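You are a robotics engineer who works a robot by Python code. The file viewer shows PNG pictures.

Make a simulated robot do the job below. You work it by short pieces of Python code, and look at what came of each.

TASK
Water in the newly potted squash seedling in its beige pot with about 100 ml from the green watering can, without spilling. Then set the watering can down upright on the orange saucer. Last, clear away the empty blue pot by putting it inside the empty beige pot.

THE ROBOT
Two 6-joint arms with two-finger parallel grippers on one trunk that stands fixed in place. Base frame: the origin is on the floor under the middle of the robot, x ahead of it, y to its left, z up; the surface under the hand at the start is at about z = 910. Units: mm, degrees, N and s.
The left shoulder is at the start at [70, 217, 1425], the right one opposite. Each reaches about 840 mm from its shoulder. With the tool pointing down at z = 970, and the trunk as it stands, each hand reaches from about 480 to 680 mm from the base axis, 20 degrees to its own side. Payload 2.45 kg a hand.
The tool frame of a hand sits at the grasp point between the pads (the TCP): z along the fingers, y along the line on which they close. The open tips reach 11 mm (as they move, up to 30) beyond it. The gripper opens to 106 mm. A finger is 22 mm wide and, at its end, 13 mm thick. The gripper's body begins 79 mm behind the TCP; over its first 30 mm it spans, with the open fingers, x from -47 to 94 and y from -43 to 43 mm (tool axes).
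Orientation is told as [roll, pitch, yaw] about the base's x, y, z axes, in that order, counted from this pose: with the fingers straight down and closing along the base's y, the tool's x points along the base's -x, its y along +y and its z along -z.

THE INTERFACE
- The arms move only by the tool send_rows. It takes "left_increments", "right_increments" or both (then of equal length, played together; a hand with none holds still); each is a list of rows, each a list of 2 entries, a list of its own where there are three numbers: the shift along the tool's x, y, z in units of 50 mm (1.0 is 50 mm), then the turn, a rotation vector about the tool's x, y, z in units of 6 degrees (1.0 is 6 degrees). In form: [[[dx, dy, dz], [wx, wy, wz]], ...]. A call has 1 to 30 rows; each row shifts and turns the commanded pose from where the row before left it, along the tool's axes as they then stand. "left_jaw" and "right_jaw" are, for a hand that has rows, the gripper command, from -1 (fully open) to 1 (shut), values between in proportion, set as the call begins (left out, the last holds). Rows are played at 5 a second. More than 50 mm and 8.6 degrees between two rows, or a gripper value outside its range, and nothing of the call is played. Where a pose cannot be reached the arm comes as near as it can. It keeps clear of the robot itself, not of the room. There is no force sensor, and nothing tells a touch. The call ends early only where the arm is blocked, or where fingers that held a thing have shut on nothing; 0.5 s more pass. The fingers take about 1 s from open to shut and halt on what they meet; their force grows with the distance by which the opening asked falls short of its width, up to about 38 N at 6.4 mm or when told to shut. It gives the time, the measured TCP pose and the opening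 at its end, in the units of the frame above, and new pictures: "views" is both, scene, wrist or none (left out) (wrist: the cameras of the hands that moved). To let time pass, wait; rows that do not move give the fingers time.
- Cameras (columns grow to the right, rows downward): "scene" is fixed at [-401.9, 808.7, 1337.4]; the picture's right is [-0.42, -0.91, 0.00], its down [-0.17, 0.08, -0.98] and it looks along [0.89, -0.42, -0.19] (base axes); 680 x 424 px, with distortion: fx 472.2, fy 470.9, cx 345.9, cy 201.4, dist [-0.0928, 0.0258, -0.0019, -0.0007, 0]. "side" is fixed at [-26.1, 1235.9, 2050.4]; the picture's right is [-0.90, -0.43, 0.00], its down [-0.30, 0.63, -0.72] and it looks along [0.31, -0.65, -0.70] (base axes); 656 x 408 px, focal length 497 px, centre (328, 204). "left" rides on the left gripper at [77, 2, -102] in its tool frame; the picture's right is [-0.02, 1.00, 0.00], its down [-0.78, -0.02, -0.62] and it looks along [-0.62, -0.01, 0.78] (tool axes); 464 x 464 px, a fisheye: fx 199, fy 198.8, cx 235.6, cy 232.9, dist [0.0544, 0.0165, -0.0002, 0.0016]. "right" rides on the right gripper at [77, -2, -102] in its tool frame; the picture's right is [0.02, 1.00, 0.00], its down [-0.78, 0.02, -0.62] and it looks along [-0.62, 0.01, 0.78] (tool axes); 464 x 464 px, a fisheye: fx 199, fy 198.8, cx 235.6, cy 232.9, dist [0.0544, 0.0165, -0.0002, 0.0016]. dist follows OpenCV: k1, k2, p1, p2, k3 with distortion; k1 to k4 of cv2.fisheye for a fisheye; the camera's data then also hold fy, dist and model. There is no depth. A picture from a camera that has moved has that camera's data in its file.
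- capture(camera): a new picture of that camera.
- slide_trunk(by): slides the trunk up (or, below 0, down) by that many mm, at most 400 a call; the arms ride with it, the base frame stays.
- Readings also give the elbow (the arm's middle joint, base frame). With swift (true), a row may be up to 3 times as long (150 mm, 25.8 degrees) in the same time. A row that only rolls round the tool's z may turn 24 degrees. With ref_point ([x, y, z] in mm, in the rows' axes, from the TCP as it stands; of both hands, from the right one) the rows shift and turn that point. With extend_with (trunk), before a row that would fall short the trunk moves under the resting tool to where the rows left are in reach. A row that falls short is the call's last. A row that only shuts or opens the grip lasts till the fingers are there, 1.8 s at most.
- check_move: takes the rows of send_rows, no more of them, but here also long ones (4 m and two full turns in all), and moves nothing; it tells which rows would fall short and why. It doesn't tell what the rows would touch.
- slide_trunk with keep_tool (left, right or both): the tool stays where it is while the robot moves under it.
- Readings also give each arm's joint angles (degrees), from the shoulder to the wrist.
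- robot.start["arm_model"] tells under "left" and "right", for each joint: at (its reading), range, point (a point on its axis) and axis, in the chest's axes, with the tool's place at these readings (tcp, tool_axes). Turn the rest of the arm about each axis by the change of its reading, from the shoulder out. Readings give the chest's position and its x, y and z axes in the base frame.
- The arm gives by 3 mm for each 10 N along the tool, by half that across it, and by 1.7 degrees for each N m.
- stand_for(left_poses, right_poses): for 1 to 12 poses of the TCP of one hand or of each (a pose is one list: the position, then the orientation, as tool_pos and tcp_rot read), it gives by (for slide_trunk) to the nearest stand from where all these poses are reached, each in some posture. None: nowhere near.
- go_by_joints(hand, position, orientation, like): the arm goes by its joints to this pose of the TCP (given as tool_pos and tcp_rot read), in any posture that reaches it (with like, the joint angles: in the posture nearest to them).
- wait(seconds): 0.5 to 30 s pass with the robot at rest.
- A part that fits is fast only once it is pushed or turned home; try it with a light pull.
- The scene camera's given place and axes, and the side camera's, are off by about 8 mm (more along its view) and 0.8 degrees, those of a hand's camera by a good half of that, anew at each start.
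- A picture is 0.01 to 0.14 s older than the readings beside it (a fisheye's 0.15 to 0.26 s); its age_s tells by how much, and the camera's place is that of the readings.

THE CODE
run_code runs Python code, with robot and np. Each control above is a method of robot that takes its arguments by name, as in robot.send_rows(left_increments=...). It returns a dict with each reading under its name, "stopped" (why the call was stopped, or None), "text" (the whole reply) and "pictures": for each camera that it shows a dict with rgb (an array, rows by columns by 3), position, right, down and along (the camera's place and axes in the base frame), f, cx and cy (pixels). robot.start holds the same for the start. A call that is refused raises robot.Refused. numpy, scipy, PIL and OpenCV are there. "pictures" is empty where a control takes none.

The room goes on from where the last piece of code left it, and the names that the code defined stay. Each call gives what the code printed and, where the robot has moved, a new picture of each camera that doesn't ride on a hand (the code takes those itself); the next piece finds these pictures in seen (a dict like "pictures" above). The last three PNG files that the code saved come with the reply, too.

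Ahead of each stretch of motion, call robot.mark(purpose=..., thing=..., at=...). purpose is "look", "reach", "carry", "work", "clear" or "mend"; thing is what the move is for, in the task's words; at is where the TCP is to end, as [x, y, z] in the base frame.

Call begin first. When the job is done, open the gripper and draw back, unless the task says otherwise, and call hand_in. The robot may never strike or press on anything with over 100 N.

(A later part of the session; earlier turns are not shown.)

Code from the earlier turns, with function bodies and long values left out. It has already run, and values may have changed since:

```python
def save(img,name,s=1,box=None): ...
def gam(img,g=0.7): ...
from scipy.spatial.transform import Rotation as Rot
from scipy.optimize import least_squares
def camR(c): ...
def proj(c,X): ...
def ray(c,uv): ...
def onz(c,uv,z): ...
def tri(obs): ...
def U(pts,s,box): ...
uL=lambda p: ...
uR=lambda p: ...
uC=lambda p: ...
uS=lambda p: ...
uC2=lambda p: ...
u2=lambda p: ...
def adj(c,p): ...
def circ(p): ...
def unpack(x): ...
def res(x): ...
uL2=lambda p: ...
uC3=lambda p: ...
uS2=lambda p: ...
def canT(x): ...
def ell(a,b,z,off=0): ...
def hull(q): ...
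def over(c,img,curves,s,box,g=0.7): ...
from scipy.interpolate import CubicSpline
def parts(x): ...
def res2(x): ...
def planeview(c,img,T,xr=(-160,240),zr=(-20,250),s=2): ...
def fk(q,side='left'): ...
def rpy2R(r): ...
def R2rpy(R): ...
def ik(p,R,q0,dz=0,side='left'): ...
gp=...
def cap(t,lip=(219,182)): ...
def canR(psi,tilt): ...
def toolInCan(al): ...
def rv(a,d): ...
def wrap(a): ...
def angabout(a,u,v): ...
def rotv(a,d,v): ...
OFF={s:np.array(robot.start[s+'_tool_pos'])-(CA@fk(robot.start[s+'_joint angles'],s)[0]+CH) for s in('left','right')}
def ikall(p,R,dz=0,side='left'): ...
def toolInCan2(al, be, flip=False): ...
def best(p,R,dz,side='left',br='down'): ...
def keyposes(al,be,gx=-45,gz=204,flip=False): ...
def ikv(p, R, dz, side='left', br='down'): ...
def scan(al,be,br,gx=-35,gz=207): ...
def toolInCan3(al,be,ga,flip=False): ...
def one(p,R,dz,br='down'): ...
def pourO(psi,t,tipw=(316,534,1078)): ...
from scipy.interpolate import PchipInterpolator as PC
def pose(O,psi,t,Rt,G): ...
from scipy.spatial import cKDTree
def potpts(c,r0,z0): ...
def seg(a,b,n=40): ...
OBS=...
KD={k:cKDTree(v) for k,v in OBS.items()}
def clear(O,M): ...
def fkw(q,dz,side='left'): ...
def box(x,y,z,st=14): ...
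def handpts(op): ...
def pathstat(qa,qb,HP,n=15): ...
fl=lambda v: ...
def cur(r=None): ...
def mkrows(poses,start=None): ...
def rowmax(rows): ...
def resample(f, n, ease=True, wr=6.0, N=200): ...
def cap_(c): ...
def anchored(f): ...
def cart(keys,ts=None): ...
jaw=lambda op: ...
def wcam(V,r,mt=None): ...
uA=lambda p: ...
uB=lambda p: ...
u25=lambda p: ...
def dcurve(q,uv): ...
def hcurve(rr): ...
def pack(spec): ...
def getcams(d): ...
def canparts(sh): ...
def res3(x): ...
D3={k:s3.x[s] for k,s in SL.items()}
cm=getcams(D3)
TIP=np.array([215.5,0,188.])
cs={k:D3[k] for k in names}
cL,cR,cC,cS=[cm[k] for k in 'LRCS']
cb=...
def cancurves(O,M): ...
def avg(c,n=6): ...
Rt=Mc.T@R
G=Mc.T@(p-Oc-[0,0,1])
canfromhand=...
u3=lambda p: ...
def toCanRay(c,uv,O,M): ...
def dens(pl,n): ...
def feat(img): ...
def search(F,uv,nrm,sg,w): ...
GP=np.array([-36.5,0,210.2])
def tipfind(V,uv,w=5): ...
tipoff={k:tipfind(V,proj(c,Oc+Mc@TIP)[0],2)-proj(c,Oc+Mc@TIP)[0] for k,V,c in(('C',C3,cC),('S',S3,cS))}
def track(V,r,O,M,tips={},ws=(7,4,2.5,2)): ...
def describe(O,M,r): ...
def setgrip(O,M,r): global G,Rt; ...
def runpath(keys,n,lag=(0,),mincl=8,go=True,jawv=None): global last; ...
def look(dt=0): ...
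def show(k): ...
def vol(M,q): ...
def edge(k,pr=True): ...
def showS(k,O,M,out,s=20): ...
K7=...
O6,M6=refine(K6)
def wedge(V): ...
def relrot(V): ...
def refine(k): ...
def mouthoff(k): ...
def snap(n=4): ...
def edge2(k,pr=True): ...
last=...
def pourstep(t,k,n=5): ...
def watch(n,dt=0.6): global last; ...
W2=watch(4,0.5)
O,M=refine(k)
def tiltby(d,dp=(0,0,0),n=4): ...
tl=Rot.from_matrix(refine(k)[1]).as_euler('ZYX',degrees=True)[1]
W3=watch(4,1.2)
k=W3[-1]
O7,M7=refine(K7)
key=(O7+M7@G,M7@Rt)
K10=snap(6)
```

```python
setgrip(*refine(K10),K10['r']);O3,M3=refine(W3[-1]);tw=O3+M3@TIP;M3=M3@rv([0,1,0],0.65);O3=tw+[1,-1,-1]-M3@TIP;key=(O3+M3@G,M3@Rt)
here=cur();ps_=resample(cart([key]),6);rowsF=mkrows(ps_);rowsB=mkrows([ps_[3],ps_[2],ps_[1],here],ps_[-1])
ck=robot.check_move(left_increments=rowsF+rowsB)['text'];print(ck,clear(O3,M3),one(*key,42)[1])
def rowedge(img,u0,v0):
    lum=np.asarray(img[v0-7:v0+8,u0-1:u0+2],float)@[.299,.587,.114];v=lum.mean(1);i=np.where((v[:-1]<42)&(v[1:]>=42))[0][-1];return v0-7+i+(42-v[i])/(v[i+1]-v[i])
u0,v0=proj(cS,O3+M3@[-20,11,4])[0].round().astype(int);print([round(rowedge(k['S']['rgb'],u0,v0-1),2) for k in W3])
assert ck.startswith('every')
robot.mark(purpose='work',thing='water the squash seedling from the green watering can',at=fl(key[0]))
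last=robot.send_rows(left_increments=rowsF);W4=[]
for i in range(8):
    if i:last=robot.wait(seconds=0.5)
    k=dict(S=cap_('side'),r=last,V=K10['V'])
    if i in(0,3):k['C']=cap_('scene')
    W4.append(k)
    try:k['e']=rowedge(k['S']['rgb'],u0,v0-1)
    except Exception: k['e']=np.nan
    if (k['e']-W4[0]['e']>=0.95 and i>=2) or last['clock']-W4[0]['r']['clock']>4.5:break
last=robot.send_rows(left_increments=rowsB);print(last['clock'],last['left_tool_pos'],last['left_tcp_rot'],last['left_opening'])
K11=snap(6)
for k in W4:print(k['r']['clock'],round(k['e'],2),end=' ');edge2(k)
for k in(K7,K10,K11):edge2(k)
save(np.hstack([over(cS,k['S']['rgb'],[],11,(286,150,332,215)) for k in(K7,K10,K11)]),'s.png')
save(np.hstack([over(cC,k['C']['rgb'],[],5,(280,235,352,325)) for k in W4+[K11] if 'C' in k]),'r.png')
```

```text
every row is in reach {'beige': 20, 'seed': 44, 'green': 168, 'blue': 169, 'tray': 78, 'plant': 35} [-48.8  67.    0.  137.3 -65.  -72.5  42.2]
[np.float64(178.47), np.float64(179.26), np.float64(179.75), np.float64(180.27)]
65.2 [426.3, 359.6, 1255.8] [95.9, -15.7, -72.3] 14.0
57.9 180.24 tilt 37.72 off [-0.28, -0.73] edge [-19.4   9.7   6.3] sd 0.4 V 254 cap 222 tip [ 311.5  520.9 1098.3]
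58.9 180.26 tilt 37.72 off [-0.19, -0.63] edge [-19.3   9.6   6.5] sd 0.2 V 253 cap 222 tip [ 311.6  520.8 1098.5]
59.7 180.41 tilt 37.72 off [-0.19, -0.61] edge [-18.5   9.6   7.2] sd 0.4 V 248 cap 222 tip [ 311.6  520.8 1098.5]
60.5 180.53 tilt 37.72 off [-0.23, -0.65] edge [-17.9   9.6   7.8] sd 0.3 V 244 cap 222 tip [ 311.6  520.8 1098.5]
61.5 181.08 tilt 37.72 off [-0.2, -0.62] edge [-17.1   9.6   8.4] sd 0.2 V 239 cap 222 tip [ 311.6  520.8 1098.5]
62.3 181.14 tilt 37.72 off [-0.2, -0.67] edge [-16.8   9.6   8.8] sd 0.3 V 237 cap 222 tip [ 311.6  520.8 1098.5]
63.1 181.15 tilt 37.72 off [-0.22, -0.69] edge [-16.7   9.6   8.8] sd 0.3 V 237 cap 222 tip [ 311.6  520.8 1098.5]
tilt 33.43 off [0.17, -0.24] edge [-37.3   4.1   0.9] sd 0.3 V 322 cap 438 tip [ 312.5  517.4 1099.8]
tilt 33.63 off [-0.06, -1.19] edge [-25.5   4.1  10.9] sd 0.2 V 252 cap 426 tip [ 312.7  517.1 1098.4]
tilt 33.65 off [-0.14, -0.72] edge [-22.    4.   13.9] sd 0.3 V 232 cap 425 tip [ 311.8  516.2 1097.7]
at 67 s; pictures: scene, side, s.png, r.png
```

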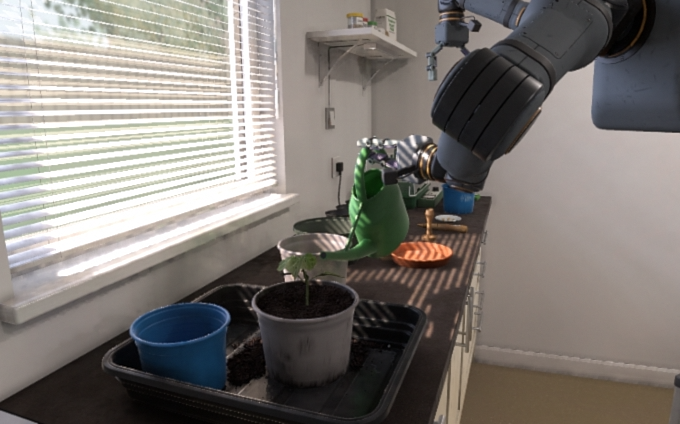

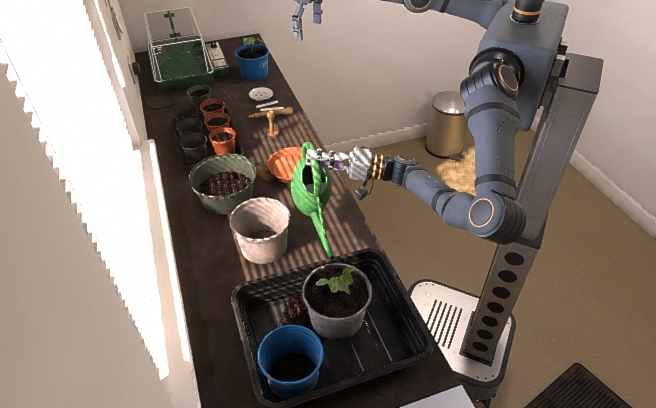

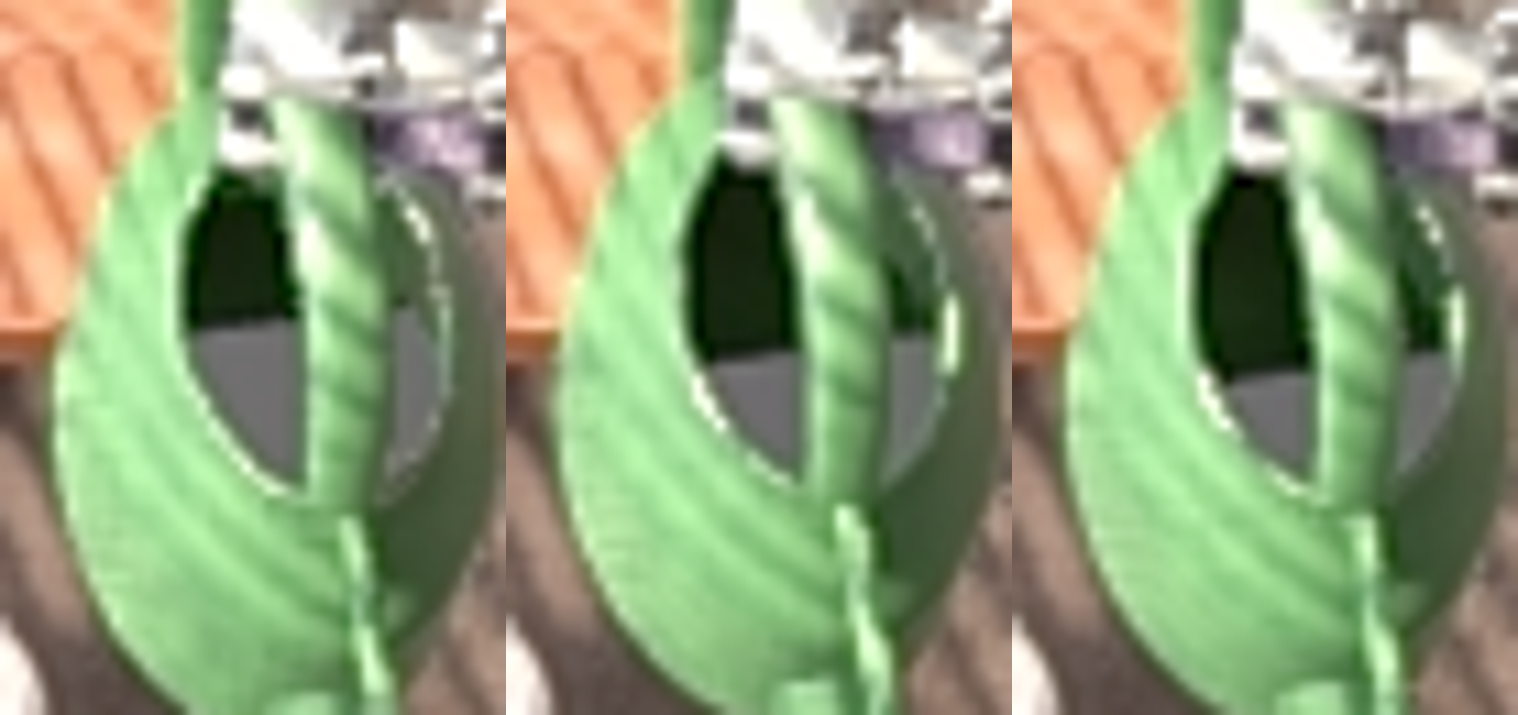

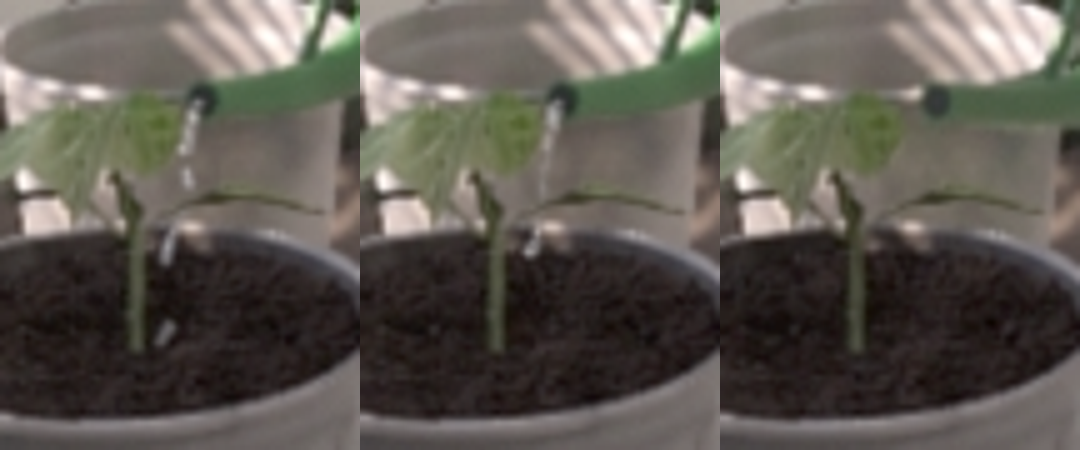

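```python
setgrip(*refine(K11),K11['r']);qn=np.array(last['left_joint angles'])
OFF['left']=OFF['left']+cur()[0]-fkw(qn,42)[0];print(OFF['left'])
def other(q): q=q.copy();q[4]=wrap(q[4]+180);q[5]=-q[5];q[6]=wrap(q[6]+180);return q
OBS['saucer']=potpts(cs['saucer'],74,910);KD['saucer']=cKDTree(OBS['saucer'])
sx,sy=cs['saucer'][:2]
for h in(76,80,85):
  for z in(965,913):
    q=one(*pose([sx,sy,z],h,0,Rt,G),42)[1];print(h,z,q,other(q),clear(np.array([sx,sy,z]),canR(h,0)))
qs=other(one(*pose([sx-8,sy+8,965],81,0,Rt,G),42)[1])
def simj(qa,qb,n=9):
    for s in np.linspace(0,1,n):
        p,R,_=fkw(qa+s*(qb-qa),42);M=R@Rt.T;O=p-M@G;c=clear(O,M);k=min(c,key=c.get);print('  ',O,Rot.from_matrix(M).as_euler('ZYX',degrees=True),k,c[k])
print('direct');simj(qn,qs)
for O_,h,t in(([480,265,1010],122,14),([490,240,985],116,6)):
    qa=one(*pose(O_,h,t,Rt,G),42)[1];print(qa);simj(qa,qs)
```

```text
[ 3.2  3.5 -3.2]
76 965 [  10.7  -10.3    0.    87.6   58.3  -36.6 -173.7] [  10.7  -10.3    0.    87.6 -121.7   36.6    6.3] {'beige': 153, 'seed': 454, 'green': 38, 'blue': 574, 'tray': 414, 'plant': 507, 'saucer': 30}
76 913 [ 10.9  -8.9   0.   78.2  71.8 -32.8 171.5] [  10.9   -8.9    0.    78.2 -108.2   32.8   -8.5] {'beige': 131, 'seed': 444, 'green': 7, 'blue': 564, 'tray': 397, 'plant': 501, 'saucer': 3}
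80 965 [   9.5  -12.9    0.    88.5   53.3  -32.9 -171.5] [   9.5  -12.9    0.    88.5 -126.7   32.9    8.5] {'beige': 145, 'seed': 441, 'green': 41, 'blue': 562, 'tray': 402, 'plant': 493, 'saucer': 30}
80 913 [  9.8 -11.2   0.   79.1  68.6 -28.6 172.8] [   9.8  -11.2    0.    79.1 -111.4   28.6   -7.2] {'beige': 120, 'seed': 430, 'green': 12, 'blue': 552, 'tray': 385, 'plant': 487, 'saucer': 3}
85 965 [   8.4  -16.3    0.    89.    46.6  -28.2 -168.4] [   8.4  -16.3    0.    89.  -133.4   28.2   11.6] {'beige': 136, 'seed': 425, 'green': 46, 'blue': 549, 'tray': 389, 'plant': 477, 'saucer': 30}
85 913 [  8.8 -14.    0.   79.6  64.5 -23.2 174.3] [   8.8  -14.     0.    79.6 -115.5   23.2   -5.7] {'beige': 109, 'seed': 413, 'green': 20, 'blue': 539, 'tray': 370, 'plant': 471, 'saucer': 3}
direct
   [ 492.   296.9 1060.7] [129.7  33.7   0.6] beige 22
   [ 524.   314.4 1059.1] [123.7  30.2  -5.9] beige 1
   [ 550.6  325.2 1048.5] [119.5  25.3  -9.8] beige 1
   [ 574.3  325.1 1030.3] [116.1  20.  -11.2] beige 0
   [ 596.7  310.1 1007.3] [112.5  14.7 -10.7] beige 1
   [618.9 277.5 984. ] [107.8  10.   -8.7] beige -12
   [640.2 225.9 965.8] [101.1   6.   -5.9] beige -10
   [658.6 156.8 958.2] [92.2  2.7 -2.8] saucer 18
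   [670.8  74.  965.1] [81. -0.  0.] saucer 27
[-36.1   8.8   0.  134.9 -55.4 -19.4 -31.5]
   [ 480.   265.1 1010.1] [122.  14.  -0.] beige 46
   [ 522.1  261.8 1016.2] [118.1  13.9  -5.2] beige 25
   [ 559.7  249.8 1019.2] [113.5  12.9  -9.1] beige 17
   [ 592.8  230.1 1018. ] [108.6  11.3 -11.4] beige 14
   [ 621.   204.  1012.6] [103.3   9.1 -12. ] beige 22
   [ 643.6  173.1 1003.3] [ 97.9   6.8 -11.1] green 35
   [659.8 139.6 991.3] [92.3  4.4 -8.8] green 39
   [669.  105.8 978. ] [86.6  2.1 -5. ] saucer 34
   [670.8  74.  965.1] [81. -0.  0.] saucer 27
[-31.4  -7.3   0.  129.9  -8.6 -11.8 -98. ]
   [490.  240.1 985. ] [116.   6.  -0.] beige 58
   [534.3 243.8 999.3] [116.5   7.7  -5.6] beige 36
   [ 577.5  235.4 1016.1] [114.1   8.9 -10.9] beige 23
   [ 616.6  214.6 1030.5] [109.5   9.2 -15.2] beige 34
   [ 648.5  183.8 1037.7] [103.3   8.3 -17.6] green 45
   [ 670.8  148.  1034. ] [ 96.6   6.4 -17.4] green 38
   [ 682.   113.6 1018.6] [ 90.1   4.1 -14.2] green 41
   [681.7  87.3 993.9] [84.7  1.9 -8.3] saucer 48
   [670.8  74.  965.1] [81. -0.  0.] saucer 27
at 67 s; pictures: none, as the robot has not moved
```

```python
def canAt(q):
    p,R,_=fkw(q,42);M=R@Rt.T;return p-M@G,M
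def solveq(xy,h,t,q5,qi,z=None):
    def f(x):
        q=np.array([x[0],x[1],0,x[2],q5,x[3],x[4]]);O,M=canAt(q);e=Rot.from_matrix(M).as_euler('ZYX',degrees=True)
        return np.r_[O[:2]-xy,4*(e[0]-h),4*(e[1]-t),4*e[2] if z is None else O[2]-z]
    x=least_squares(f,qi[[0,1,3,5,6]]).x;return np.array([x[0],x[1],0,x[2],q5,x[3],x[4]])
q=qn
for xy,h,t,q5,z in(([480,275],125,20,-72,1015),([490,245],118,8,-82,975),([520,205],108,2,-95,960),([560,165],99,0,-105,958),([610,120],90,0,-115,958),([665,78],82,0,-124,958)):
    q=solveq(xy,h,t,q5,q,z);O,M=canAt(q);c=clear(O,M);k=min(c,key=c.get);print(q,O,Rot.from_matrix(M).as_euler('ZYX',degrees=True),k,c[k])
    if h in(118,108):simj(q,qs)
```

```text
[-39.3  18.3   0.  134.8 -72.  -26.9  -2.6] [ 480.  275. 1015.] [125.   20.   -0.3] beige 39
[-34.8  -8.9   0.  126.7 -82.   -2.5 -25.2] [490. 245. 975.] [118.    8.   -4.1] beige 57
   [490. 245. 975.] [118.    8.   -4.1] beige 57
   [524.4 223.8 975.7] [113.1   8.   -6. ] beige 47
   [555.8 200.6 975.9] [108.2   7.7  -7.3] beige 29
   [584.  176.5 975.3] [103.2   6.9  -7.9] beige 25
   [608.6 152.2 974. ] [98.4  5.8 -7.8] beige 35
   [629.6 128.9 972. ] [93.6  4.5 -7. ] saucer 31
   [646.9 107.5 969.5] [89.1  3.1 -5.3] saucer 26
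   [660.6  88.9 967.1] [84.9  1.6 -3. ] saucer 25
   [670.8  74.  965.1] [81. -0.  0.] saucer 27
[-29.7 -15.    0.  120.  -95.    9.7 -24.2] [520. 205. 960.] [108.    2.   -6.2] beige 52
   [520. 205. 960.] [108.    2.   -6.2] beige 52
   [546.5 183.2 960. ] [104.1   2.5  -6.8] saucer 32
   [570.7 162.1 960.2] [100.2   2.7  -7. ] saucer 26
   [592.7 142.  960.5] [96.4  2.6 -6.8] saucer 23
   [612.4 123.6 960.9] [92.8  2.4 -6.2] saucer 21
   [630.  107.3 961.4] [89.5  2.  -5.3] saucer 20
   [645.5  93.3 962.1] [86.3  1.4 -3.9] saucer 20
   [659.1  82.2 963.3] [83.5  0.7 -2.1] saucer 23
   [670.8  74.  965.1] [81. -0.  0.] saucer 27
[ -22.2  -15.3    0.   114.  -105.    17.4  -17.2] [560. 165. 958.] [99.  -0.  -6.9] saucer 22
[ -10.5  -13.9    0.   105.4 -115.    24.4   -5.7] [610. 120. 958.] [90.  -0.  -5.5] saucer 17
[   5.2  -12.7    0.    91.8 -124.    30.9    5.5] [665.  78. 958.] [82.  -0.  -1.1] saucer 19
at 67 s; pictures: none, as the robot has not moved
```

```python
qa=solveq([484,256],120,11,-80,np.array([-36,0,0,130,-80,-10,-15.]),986);print(qa)
keyS=pose([sx-3,sy+3,958],83,0,Rt,G);qs=other(one(*keyS,42)[1]);print(qs);simj(qa,qs)
qb=solveq([484,276],126,22,-72,np.array([-40,20,0,135,-72,-30,0.]),1024)
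robot.mark(purpose='carry',thing='green watering can',at=fl(pose([sx,sy,913],83,0,Rt,G)[0]))
if runpath([fkw(qb,42)[:2],fkw(qa,42)[:2]],10,(0,-2)):
    try:
        last=robot.go_by_joints(hand='left',position=fl(keyS[0]),orientation=fl(R2rpy(keyS[1])),like=fl(qs));print(last['text'])
    except robot.Refused as e:print(e)
    K12=look([0]);K12['R']=avg('right',3);cv=cancurves(K12['O'],K12['M'])+[circ(cs['saucer'])]
    save(over(wcam(K12['V'],last),K12['V']['rgb'],cv,2.5,(0,20,400,420)),'l.png')
    save(over(adj(K12['R'],D3['mR']),K12['R']['rgb'],cv,5,(170,40,400,220)),'r.png')
    save(np.hstack([over(cC,K12['C']['rgb'],cv,6,(325,150,475,280)),over(cS,K12['S']['rgb'],cv,6,(230,70,340,200))]),'s.png')
```

```text
[-36.4  -3.    0.  129.5 -80.   -7.9 -19.5]
[   8.1  -14.3    0.    88.6 -128.6   29.7    8.6]
   [484. 256. 986.] [120.   11.   -3.4] beige 51
   [517.8 240.1 982.6] [115.7  10.4  -5.5] beige 45
   [549.6 220.4 978.8] [111.2   9.4  -6.9] beige 25
   [579.1 197.7 974.6] [106.6   8.2  -7.5] beige 14
   [605.7 172.6 970.3] [102.    6.8  -7.4] beige 18
   [629.  146.2 966.2] [97.2  5.2 -6.5] saucer 26
   [648.6 119.4 962.5] [92.4  3.6 -5. ] saucer 20
   [664.3  93.3 959.6] [87.7  1.8 -2.8] saucer 18
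   [675.8  69.  958. ] [83. -0.  0.] saucer 22
every row is in reach (np.float64(17.0), np.float64(3.2)) {'beige': 22, 'seed': 39, 'green': 155, 'blue': 175, 'tray': 70, 'plant': 38, 'saucer': 120} [-36.4  -2.9   0.  129.5 -79.9  -7.9 -19.6]
{'stopped': None, 'clock': 71.5, 'left_tool_pos': [457.9, 250.8, 1201.4], 'left_tcp_rot': [91.4, 6.9, -80.3], 'left_opening': 14.0, 'left_joint angles': [-36.5, -1.7, 0.0, 129.6, -81.0, -8.5, -17.5], 'trunk travel left (down, up)': [-939.0, 1.0]} aim [ 458.2  249.9 1199.6]
it found no way there; nothing moved
head 119.29 tilt 12.84 roll -3.05 tip [ 356.3  462.8 1124. ] O [488.2 248.  988.8] rel rot [0.92, 4.75, -0.19] G [-30.4  13.8 212.1] {'beige': 54, 'seed': 84, 'green': 156, 'blue': 237, 'tray': 91, 'plant': 101, 'saucer': 120}
62 {'C': array([340.4, 227.7]), 'S': array([326.6, 229.9])} {'C': array([0.3, 0.2]), 'S': array([0.8, 0.5])} (array([ 353.6,  463.5, 1124.2]), [array([-0.,  0.]), array([ 0. , -0.1])])
at 75 s; pictures: scene, side, l.png, r.png, s.png
```

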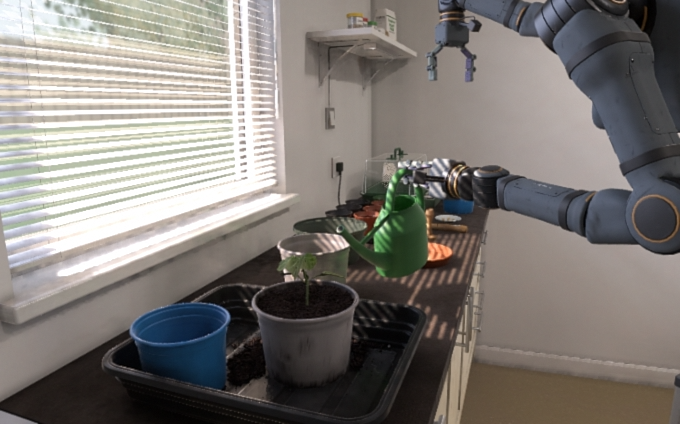

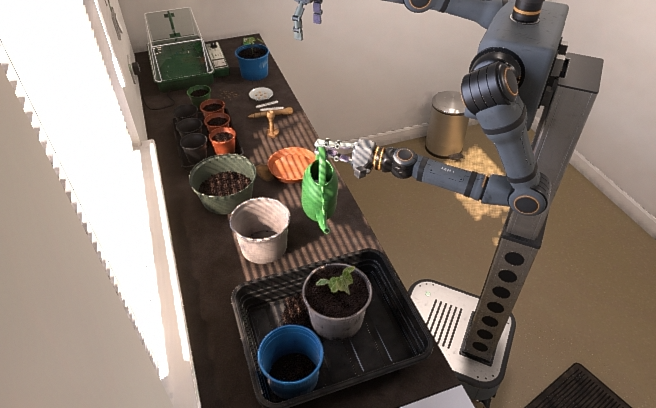

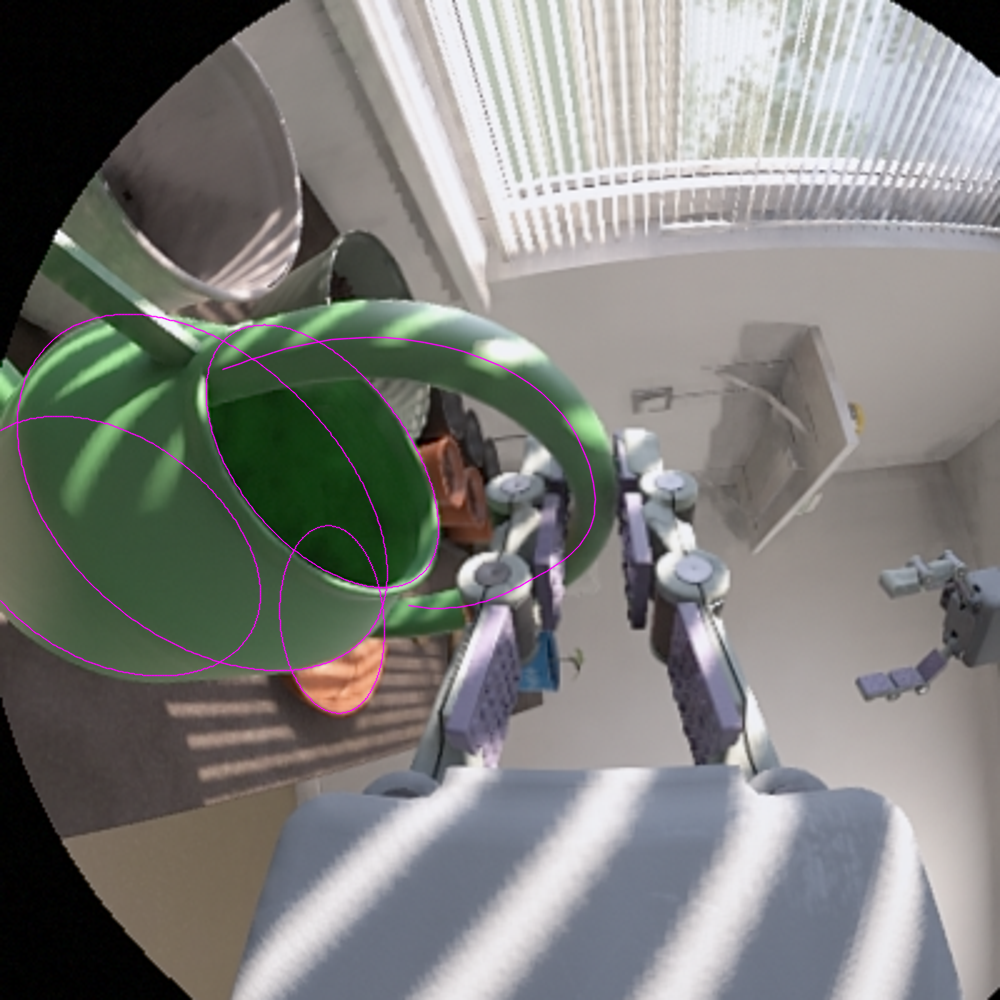

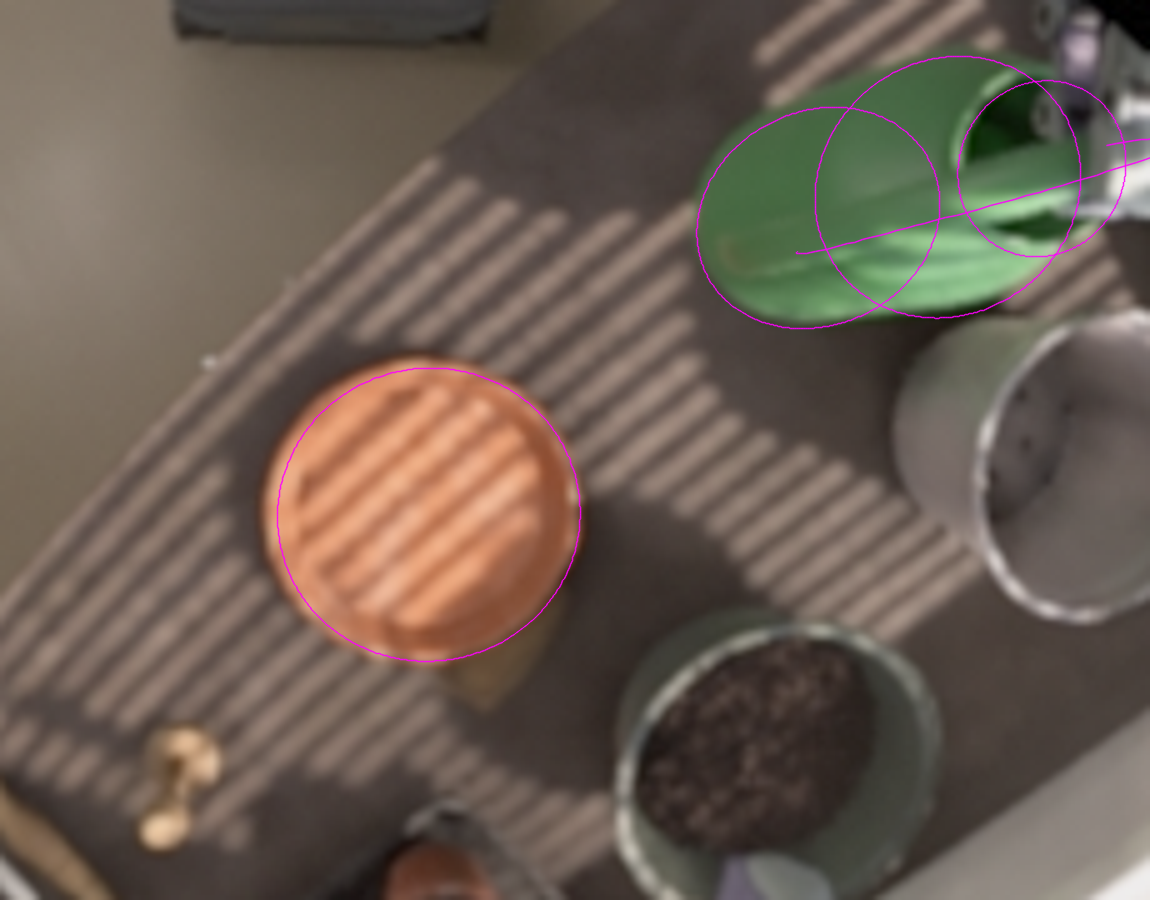

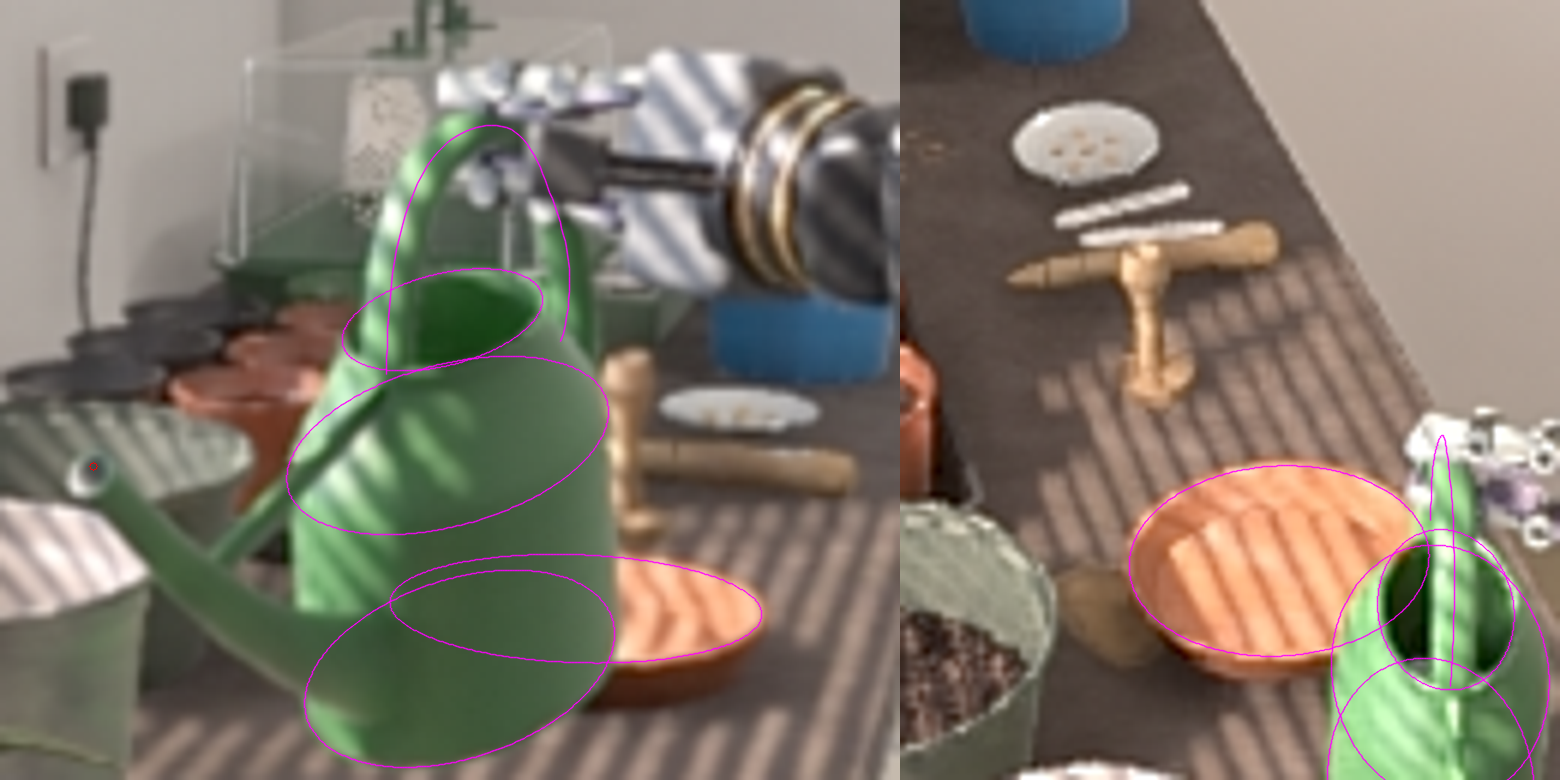

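```python
def refine2(k,g=(-32.5,13.2,212.2)):
    p,R=cur(k['r']);O,M=k['O'],k['M'];g0=O+M@GP
    def ps(x):
        M2=M@Rot.from_rotvec(np.radians(x[3:])).as_matrix();return g0+M@x[:3]-M2@GP,M2
    def rs(x):
        O2,M2=ps(x);return np.concatenate([(proj(cm[c],O2+M2@TIP)[0]+tipoff[c]-u)/.5 for c,u in k['tips'].items()]+[(M2.T@(p-O2)-g)/[1,.5,.3],x[3:]/[.15,.3,.5]])
    return ps(least_squares(rs,np.zeros(6)).x)
O,M=refine2(K12);describe(O,M,last);setgrip(O,M,last);qn=np.array(last['left_joint angles']);print(cur()[0]-fkw(qn,42)[0])
OFF['left']=OFF['left']+cur()[0]-fkw(qn,42)[0]
keyS=pose([sx-1,sy+1,950],83,0,Rt,G);qs=other(one(*keyS,42)[1]);keyF=pose([sx,sy,911],83,0,Rt,G)
def stat(ps_):
    for p,R in ps_:
        M=R@Rt.T;O=p-M@G;c=clear(O,M);k=min(c,key=c.get);print('  ',O,Rot.from_matrix(M).as_euler('ZYX',degrees=True),k,c[k])
qm=solveq([565,155],98,3,-106,np.array([-22,-15,0,114,-105,17,-17.]),972);print(qm,qs)
jp=CubicSpline([0,.5,1],[qn,qm,qs]);f=anchored(lambda s:fkw(jp(s),42)[:2])
for n in(12,14,16,18,22):
    ps_=resample(f,n);print(n,rowmax(mkrows(ps_)),robot.check_move(left_increments=mkrows(ps_+[keyF]))['text'])
stat(resample(f,14))
```

```text
head 119.55 tilt 12.73 roll -3.00 tip [ 353.8  463.5 1123.9] O [486.4 249.5 988.3] rel rot [0.93, 4.64, 0.06] G [-32.2  13.1 212.2] {'beige': 54, 'seed': 83, 'green': 158, 'blue': 236, 'tray': 90, 'plant': 99, 'saucer': 122}
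[-0.  -0.9  0.8]
[ -21.9  -14.4    0.   115.6 -106.    18.   -14. ] [   8.3  -14.1    0.    86.8 -126.5   28.4    4.6]
12 (np.float64(34.5), np.float64(4.9)) left hand would fall short: row 4, 5, 6, 7 (row 4: the arm would meet the robot's body; short by 18.0 mm and 3.0 degrees; the last pose is in reach with the trunk moved by -600.0 mm; with extend_with the robot looks for a place from which the rows are in reach)
14 (np.float64(29.0), np.float64(4.1)) left hand would fall short: row 4, 5, 6, 7, 8 (row 4: the arm would meet the robot's body; short by 4.0 mm and 1.0 degrees; the last pose is in reach with the trunk moved by -600.0 mm; with extend_with the robot looks for a place from which the rows are in reach)
16 (np.float64(25.0), np.float64(3.6)) left hand would fall short: row 5, 6, 7, 8, 9 (row 5: the arm would meet the robot's body; short by 14.0 mm and 2.0 degrees; the last pose is in reach with the trunk moved by -600.0 mm; with extend_with the robot looks for a place from which the rows are in reach)
18 (np.float64(22.1), np.float64(3.2)) left hand would fall short: row 6, 7, 8, 9, 10 (row 6: the arm would meet the robot's body; short by 19.0 mm and 3.0 degrees; the last pose is in reach with the trunk moved by -600.0 mm; with extend_with the robot looks for a place from which the rows are in reach)
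22 (np.float64(17.8), np.float64(2.6)) left hand would fall short: row 6, 7, 8, 9, 10, 11, 12, 14 (row 6: the arm would meet the robot's body; short by 4.0 mm and 1.0 degrees; the last pose is in reach with the trunk moved by -600.0 mm; with extend_with the robot looks for a place from which the rows are in reach)
   [489.4 246.5 989. ] [118.4  12.1  -3.6] beige 55
   [496.2 239.3 990. ] [116.1  10.8  -4.8] beige 57
   [507.4 226.7 989.8] [112.5   8.9  -6.2] beige 59
   [520.2 211.6 987.6] [108.8   7.   -7.1] beige 52
   [533.8 194.6 983.6] [105.2   5.4  -7.6] beige 48
   [548.2 176.2 978.4] [101.7   4.1  -7.6] beige 46
   [563.4 156.9 972.5] [98.3  3.  -7.3] saucer 39
   [579.3 137.2 966.4] [95.   2.2 -6.6] saucer 30
   [596.2 118.  960.5] [91.9  1.6 -5.7] saucer 22
   [614.4  99.9 955.2] [89.   1.1 -4.5] saucer 15
   [634.4  84.1 951.2] [86.4  0.7 -3.1] saucer 10
   [655.6  72.8 949.3] [84.3  0.3 -1.6] saucer 10
   [670.6  68.2 949.5] [83.3  0.1 -0.5] saucer 16
   [677.8  67.  950. ] [83. -0.  0.] saucer 17
at 79 s; pictures: scene, side
```

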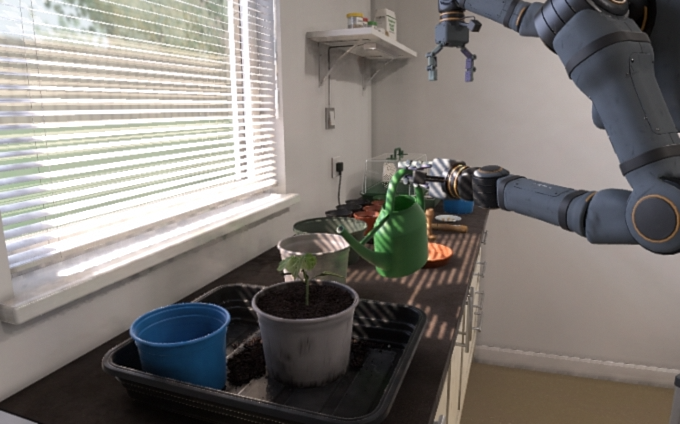

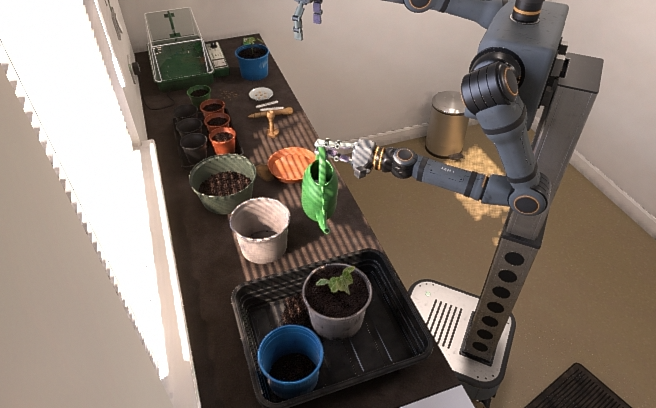

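```python
keyS=pose([sx-1,sy+1,953],82,0,Rt,G);qs=other(one(*keyS,42)[1]);keyF=pose([sx,sy,911],83,0,Rt,G)
qm=solveq([568,160],92,3,-104,qm,978);print(qm,qs)
jp=CubicSpline([0,.5,1],[qn,qm,qs]);f=anchored(lambda s:fkw(jp(s),42)[:2]);oks=[]
for n in(14,16,18,22):
    ps_=resample(f,n);t=robot.check_move(left_increments=mkrows(ps_+[keyF]))['text'];print(n,rowmax(mkrows(ps_)),t);oks.append(t.startswith('every'))
ps_=resample(f,16);stat(ps_)
mc=min(min(clear(p-R@Rt.T@G,R@Rt.T).values()) for p,R in ps_)
def look2():
    K=look([0]);K['R']=avg('right',3);O,M=refine2(K);describe(O,M,last);K['O2'],K['M2']=O,M;cv=cancurves(O,M)+[circ(cs['saucer'])];cv=[cv[i] for i in(0,2,4,5)]
    save(over(wcam(K['V'],last),K['V']['rgb'],cv,2.5,(0,20,400,420)),'l.png')
    save(over(adj(K['R'],D3['mR']),K['R']['rgb'],cv,7,(190,60,350,200)),'r.png')
    save(np.hstack([over(cC,K['C']['rgb'],cv,7,(340,155,470,280)),over(cS,K['S']['rgb'],cv,7,(240,75,340,200))]),'s.png');return K
if oks[1] and mc>=10:
    last=robot.send_rows(left_increments=mkrows(ps_));print(last['text']);K13=look2()
```

```text
[ -20.4   -4.8    0.   116.3 -104.    20.2   -6.6] [   8.6  -13.6    0.    87.2 -126.2   29.6    4.8]
14 (np.float64(32.6), np.float64(4.8)) left hand would fall short: row 12, 13, 14 (row 12: the arm would meet the robot's body; short by 31.0 mm and 2.0 degrees; the last pose is in reach with the trunk moved by -600.0 mm; with extend_with the robot looks for a place from which the rows are in reach)
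16 (np.float64(28.2), np.float64(4.2)) left hand would fall short: row 13, 14, 15, 16 (row 13: the arm would meet the robot's body; short by 8.0 mm and 1.0 degrees; the last pose is in reach with the trunk moved by -600.0 mm; with extend_with the robot looks for a place from which the rows are in reach)
18 (np.float64(24.7), np.float64(3.6)) left hand would fall short: row 15, 16, 17, 18 (row 15: the arm would meet the robot's body; short by 21.0 mm and 1.0 degrees; the last pose is in reach with the trunk moved by -600.0 mm; with extend_with the robot looks for a place from which the rows are in reach)
22 (np.float64(19.9), np.float64(2.9)) left hand would fall short: row 18, 19, 20, 21, 22 (row 18: the arm would meet the robot's body; short by 3.0 mm and 0.0 degrees; the last pose is in reach with the trunk moved by -600.0 mm; with extend_with the robot looks for a place from which the rows are in reach)
   [489.7 246.5 990. ] [118.4  12.5  -3.5] beige 54
   [496.5 239.8 993.2] [115.8  12.   -4.6] beige 55
   [506.5 228.8 996.8] [111.9  11.   -6.1] beige 57
   [516.7 216.9 998.7] [107.9   9.8  -7.3] beige 50
   [526.8 204.5 998.3] [104.    8.4  -8.1] beige 46
   [537.1 192.1 995.5] [100.3   6.8  -8.5] beige 42
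   [548.  179.7 990.3] [96.9  5.2 -8.4] beige 41
   [559.9 167.5 983. ] [93.7  3.8 -7.9] beige 40
   [573.2 155.4 974.5] [91.   2.5 -7. ] saucer 40
   [588.2 143.  965.7] [88.7  1.5 -5.8] saucer 29
   [604.8 129.9 958. ] [86.8  0.8 -4.4] saucer 19
   [622.9 115.7 952.4] [85.2  0.3 -3.1] saucer 12
   [641.9 100.1 949.7] [83.9  0.1 -1.8] saucer 9
   [660.4  83.7 950. ] [82.9  0.  -0.8] saucer 11
   [672.3  72.4 951.8] [82.3  0.  -0.2] saucer 15
   [677.8  67.  953. ] [82. -0.  0.] saucer 19
at 83 s; pictures: scene, side
```

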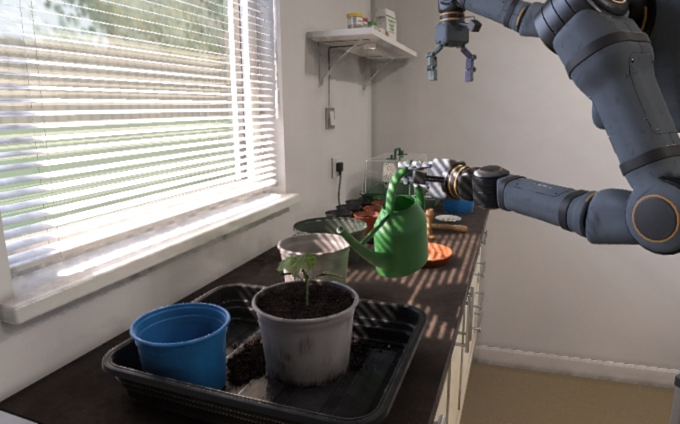

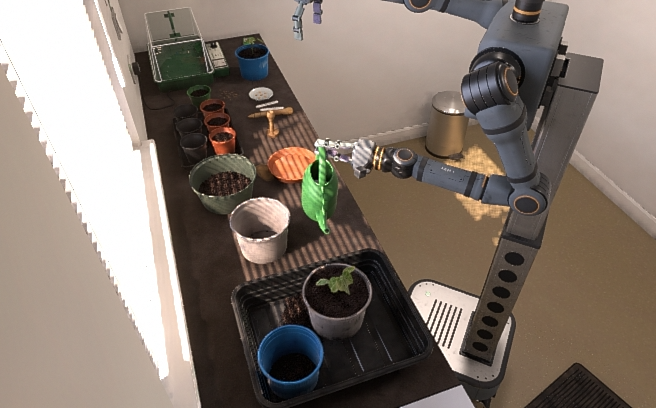

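```python
cR2=adj(K12['R'],D3['mR']);cW=wcam(K12['V'],K12['r'])
gobs=[(cR,u2([(595,400),(660,343),(727,390),(613,454)])),(cS,uS([(82,195),(220,100),(341,165),(200,266)])),(cC,uC([(270,190),(450,137),(634,178),(500,217)])),(cm['A'],uA([(850,545),(905,600),(903,690),(860,810),(790,890),(720,925)])),(cW,U([(352,234),(333,270),(399,271)],2.5,(0,20)))]
sg=least_squares(lambda p:np.concatenate([dcurve(proj(c,circ(p)),u) for c,u in gobs]),gp);gp=sg.x;print(gp,abs(sg.fun).max())
O,M=refine2(K12);o,Dn=toCanRay(cC,U([(90,475),(150,533),(210,588),(270,635),(330,665)],6,(325,150)),O,M);print(o+Dn*(-o[1]/Dn[:,1:2]))
o,Dn=toCanRay(cC,U([(357,503),(420,530),(480,550),(540,548),(580,535)],5,(250,140)),O6,M6);print(o+Dn*(-o[1]/Dn[:,1:2]))
OBS['green']=potpts(gp,80,910);KD['green']=cKDTree(OBS['green'])
base=resample(f,16)[:11]
for h in(72,74,76,78,80,82):
    ks=[pose([sx-20,sy+18,955],h+1,0,Rt,G),pose([sx,sy,950],h,0,Rt,G),pose([sx,sy,930],h,0,Rt,G),pose([sx,sy,912],h,0,Rt,G)]
    print(h,[round(one(*k,42)[1][1],1) for k in ks],clear(np.array([sx,sy,912]),canR(h,0))['green'],robot.check_move(left_increments=mkrows(base+ks))['text'][:130])
```

```text
[ 809.   289.7 1007.6  102.9] 1.3099318908719424
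[[217.9   0.  187. ]
 [190.7   0.  153.8]
 [161.1   0.  118.9]
 [128.6   0.   83.9]
 [ 92.4   0.   52.5]]
[[214.    0.  185.3]
 [182.4   0.  144.2]
 [147.7   0.  102.2]
 [104.5   0.   63.4]
 [ 70.5   0.   39.3]]
72 [np.float64(-5.6), np.float64(-7.4), np.float64(-7.0), np.float64(-6.7)] 5 every row is in reach
74 [np.float64(-6.9), np.float64(-8.6), np.float64(-8.1), np.float64(-7.7)] 7 every row is in reach
76 [np.float64(-8.3), np.float64(-9.8), np.float64(-9.3), np.float64(-8.8)] 9 every row is in reach
78 [np.float64(-9.6), np.float64(-11.0), np.float64(-10.4), np.float64(-9.9)] 12 left hand would fall short: row 13, 14 (row 13: the arm would meet the robot's body; short by 21.0 mm and 1.0 degrees; another pos
80 [np.float64(-11.0), np.float64(-12.3), np.float64(-11.6), np.float64(-11.0)] 15 left hand would fall short: row 12, 13, 14, 15 (row 12: the arm would meet the robot's body; short by 27.0 mm and 2.0 degrees; the
82 [np.float64(-12.5), np.float64(-13.6), np.float64(-12.8), np.float64(-12.2)] 18 left hand would fall short: row 12, 13, 14, 15 (row 12: the arm would meet the robot's body; short by 47.0 mm and 3.0 degrees; the
at 88 s; pictures: scene, side
```

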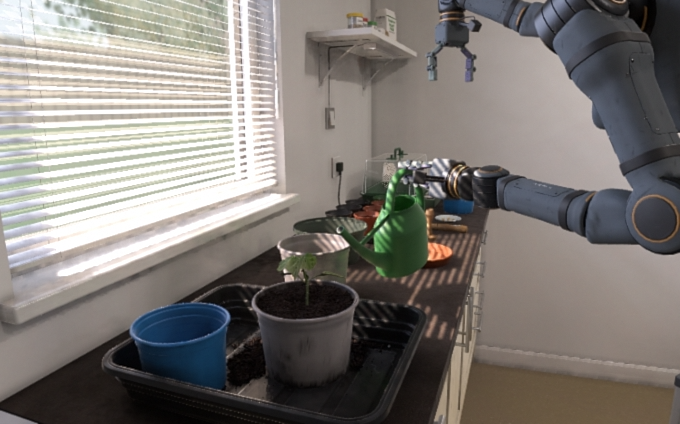

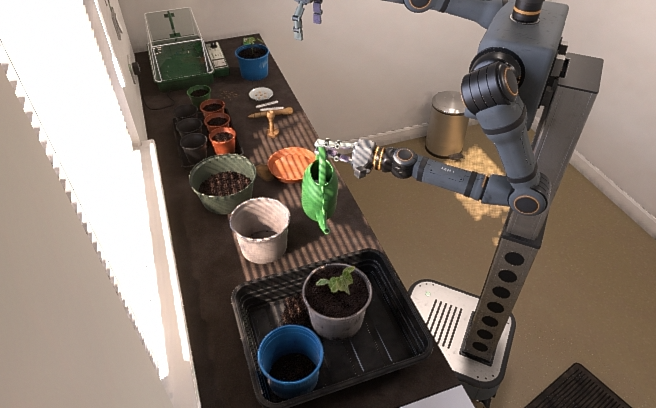

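```python
sp=PC([0,1,2,3],[[70,0,38],[125,0,81],[171,0,131],TIP])(np.linspace(0,3,60));CP=np.vstack([cb,sp])
keyS=pose([sx-1,sy+1,953],75,0,Rt,G);qs=other(one(*keyS,42)[1]);keyF=pose([sx,sy,911],76.5,0,Rt,G)
qm=solveq([568,158],91,3,-103,qm,988);print(qm,qs)
jp=CubicSpline([0,.5,1],[qn,qm,qs]);f=anchored(lambda s:fkw(jp(s),42)[:2]);oks=[]
for n in(14,16,18):
    ps_=resample(f,n);t=robot.check_move(left_increments=mkrows(ps_+[keyF]))['text'];print(n,rowmax(mkrows(ps_)),t);oks.append(t.startswith('every'))
ps_=resample(f,16);stat(ps_)
mc=min(min(clear(p-R@Rt.T@G,R@Rt.T).values()) for p,R in ps_)
if oks[1] and mc>=10:
    robot.mark(purpose='carry',thing='green watering can',at=fl(keyF[0]))
    last=robot.send_rows(left_increments=mkrows(ps_));print(last['text']);K13=look2()
```

```text
[ -20.9   -4.3    0.   117.7 -103.    21.    -7.1] [  10.5   -9.1    0.    85.7 -117.8   36.3    1. ]
14 (np.float64(31.4), np.float64(5.1)) every row is in reach
16 (np.float64(27.1), np.float64(4.3)) every row is in reach
18 (np.float64(23.9), np.float64(3.8)) every row is in reach
   [489.8 246.6 990.8] [118.3  12.5  -3.6] beige 54
   [496.8 239.8 995.5] [115.7  12.   -4.9] beige 55
   [ 507.3  228.7 1001.2] [111.7  11.   -6.5] beige 57
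   [ 517.9  216.3 1004.7] [107.5   9.6  -7.9] beige 51
   [ 528.4  203.3 1005.5] [103.5   8.1  -8.8] beige 48
   [ 539.1  190.  1003.3] [99.6  6.5 -9.2] beige 46
   [550.3 176.7 998.4] [95.9  4.9 -9.2] beige 45
   [562.4 163.5 991.3] [92.4  3.5 -8.7] beige 46
   [575.7 150.5 982.8] [89.2  2.3 -7.8] beige 48
   [590.4 137.4 974. ] [86.2  1.3 -6.6] saucer 37
   [606.4 124.1 965.6] [83.5  0.6 -5.3] saucer 26
   [623.8 110.4 958.8] [81.1  0.2 -3.9] saucer 18
   [642.2  95.9 954.2] [78.8 -0.  -2.5] saucer 13
   [660.3  81.4 952.3] [76.8 -0.1 -1.2] saucer 13
   [672.3  71.6 952.5] [75.6 -0.  -0.4] saucer 17
   [677.8  67.  953.1] [75. -0.  0.] saucer 19
clock: 96.1
left_tool_pos: [657.1, 37.9, 1164.6]
left_tcp_rot: [83.8, 17.6, -127.0]
left_opening: 14.0
left_joint angles: [10.5, -9.2, 0.0, 85.9, -118.0, 36.4, 1.2]
left_elbow: [152.9, 169.3, 1184.2]
right_tool_pos: [626.4, 13.6, 1418.9]
right_tcp_rot: [-0.1, 0.2, 0.0]
right_opening: 106.0
right_joint angles: [96.3, -22.2, 0.0, 19.7, 2.6, -115.6, 23.2]
right_elbow: [341.9, -105.1, 1525.7]
left joints allow a turn about the tool's z of: [170.0, -170.0]
trunk travel left (down, up): [-939.0, 1.0]
chest position: [6.9, 1.4, 1465.6]
chest axes: [[1.0, 0.0, -0.0042], [0.0, 1.0, -0.0005], [0.0042, 0.0005, 1.0]]
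head 74.70 tilt 0.86 roll -0.11 tip [ 734.9  274.1 1137.6] O [677.6  63.5 952.9] rel rot [0.65, 5.4, -0.06] G [-33.3  12.7 211.3] {'beige': 147, 'seed': 454, 'green': 30, 'blue': 574, 'tray': 411, 'plant': 508, 'saucer': 19}
56 {'C': array([346.2, 185.4]), 'S': array([242.7, 142.2])} {'C': array([0.8, 1.5]), 'S': array([ 3.1, -2.9])} (array([ 733.1,  267.5, 1136.9]), [array([ 1.7, -1.3]), array([-1.4,  2. ])])
head 75.10 tilt 0.76 roll -0.10 tip [ 732.8  271.2 1137.2] O [677.   60.5 952.1] rel rot [0.67, 5.29, 0.34] G [-29.8  13.1 212.2] {'beige': 148, 'seed': 454, 'green': 32, 'blue': 574, 'tray': 412, 'plant': 508, 'saucer': 17}
at 99 s; pictures: scene, side, l.png, r.png, s.png
```

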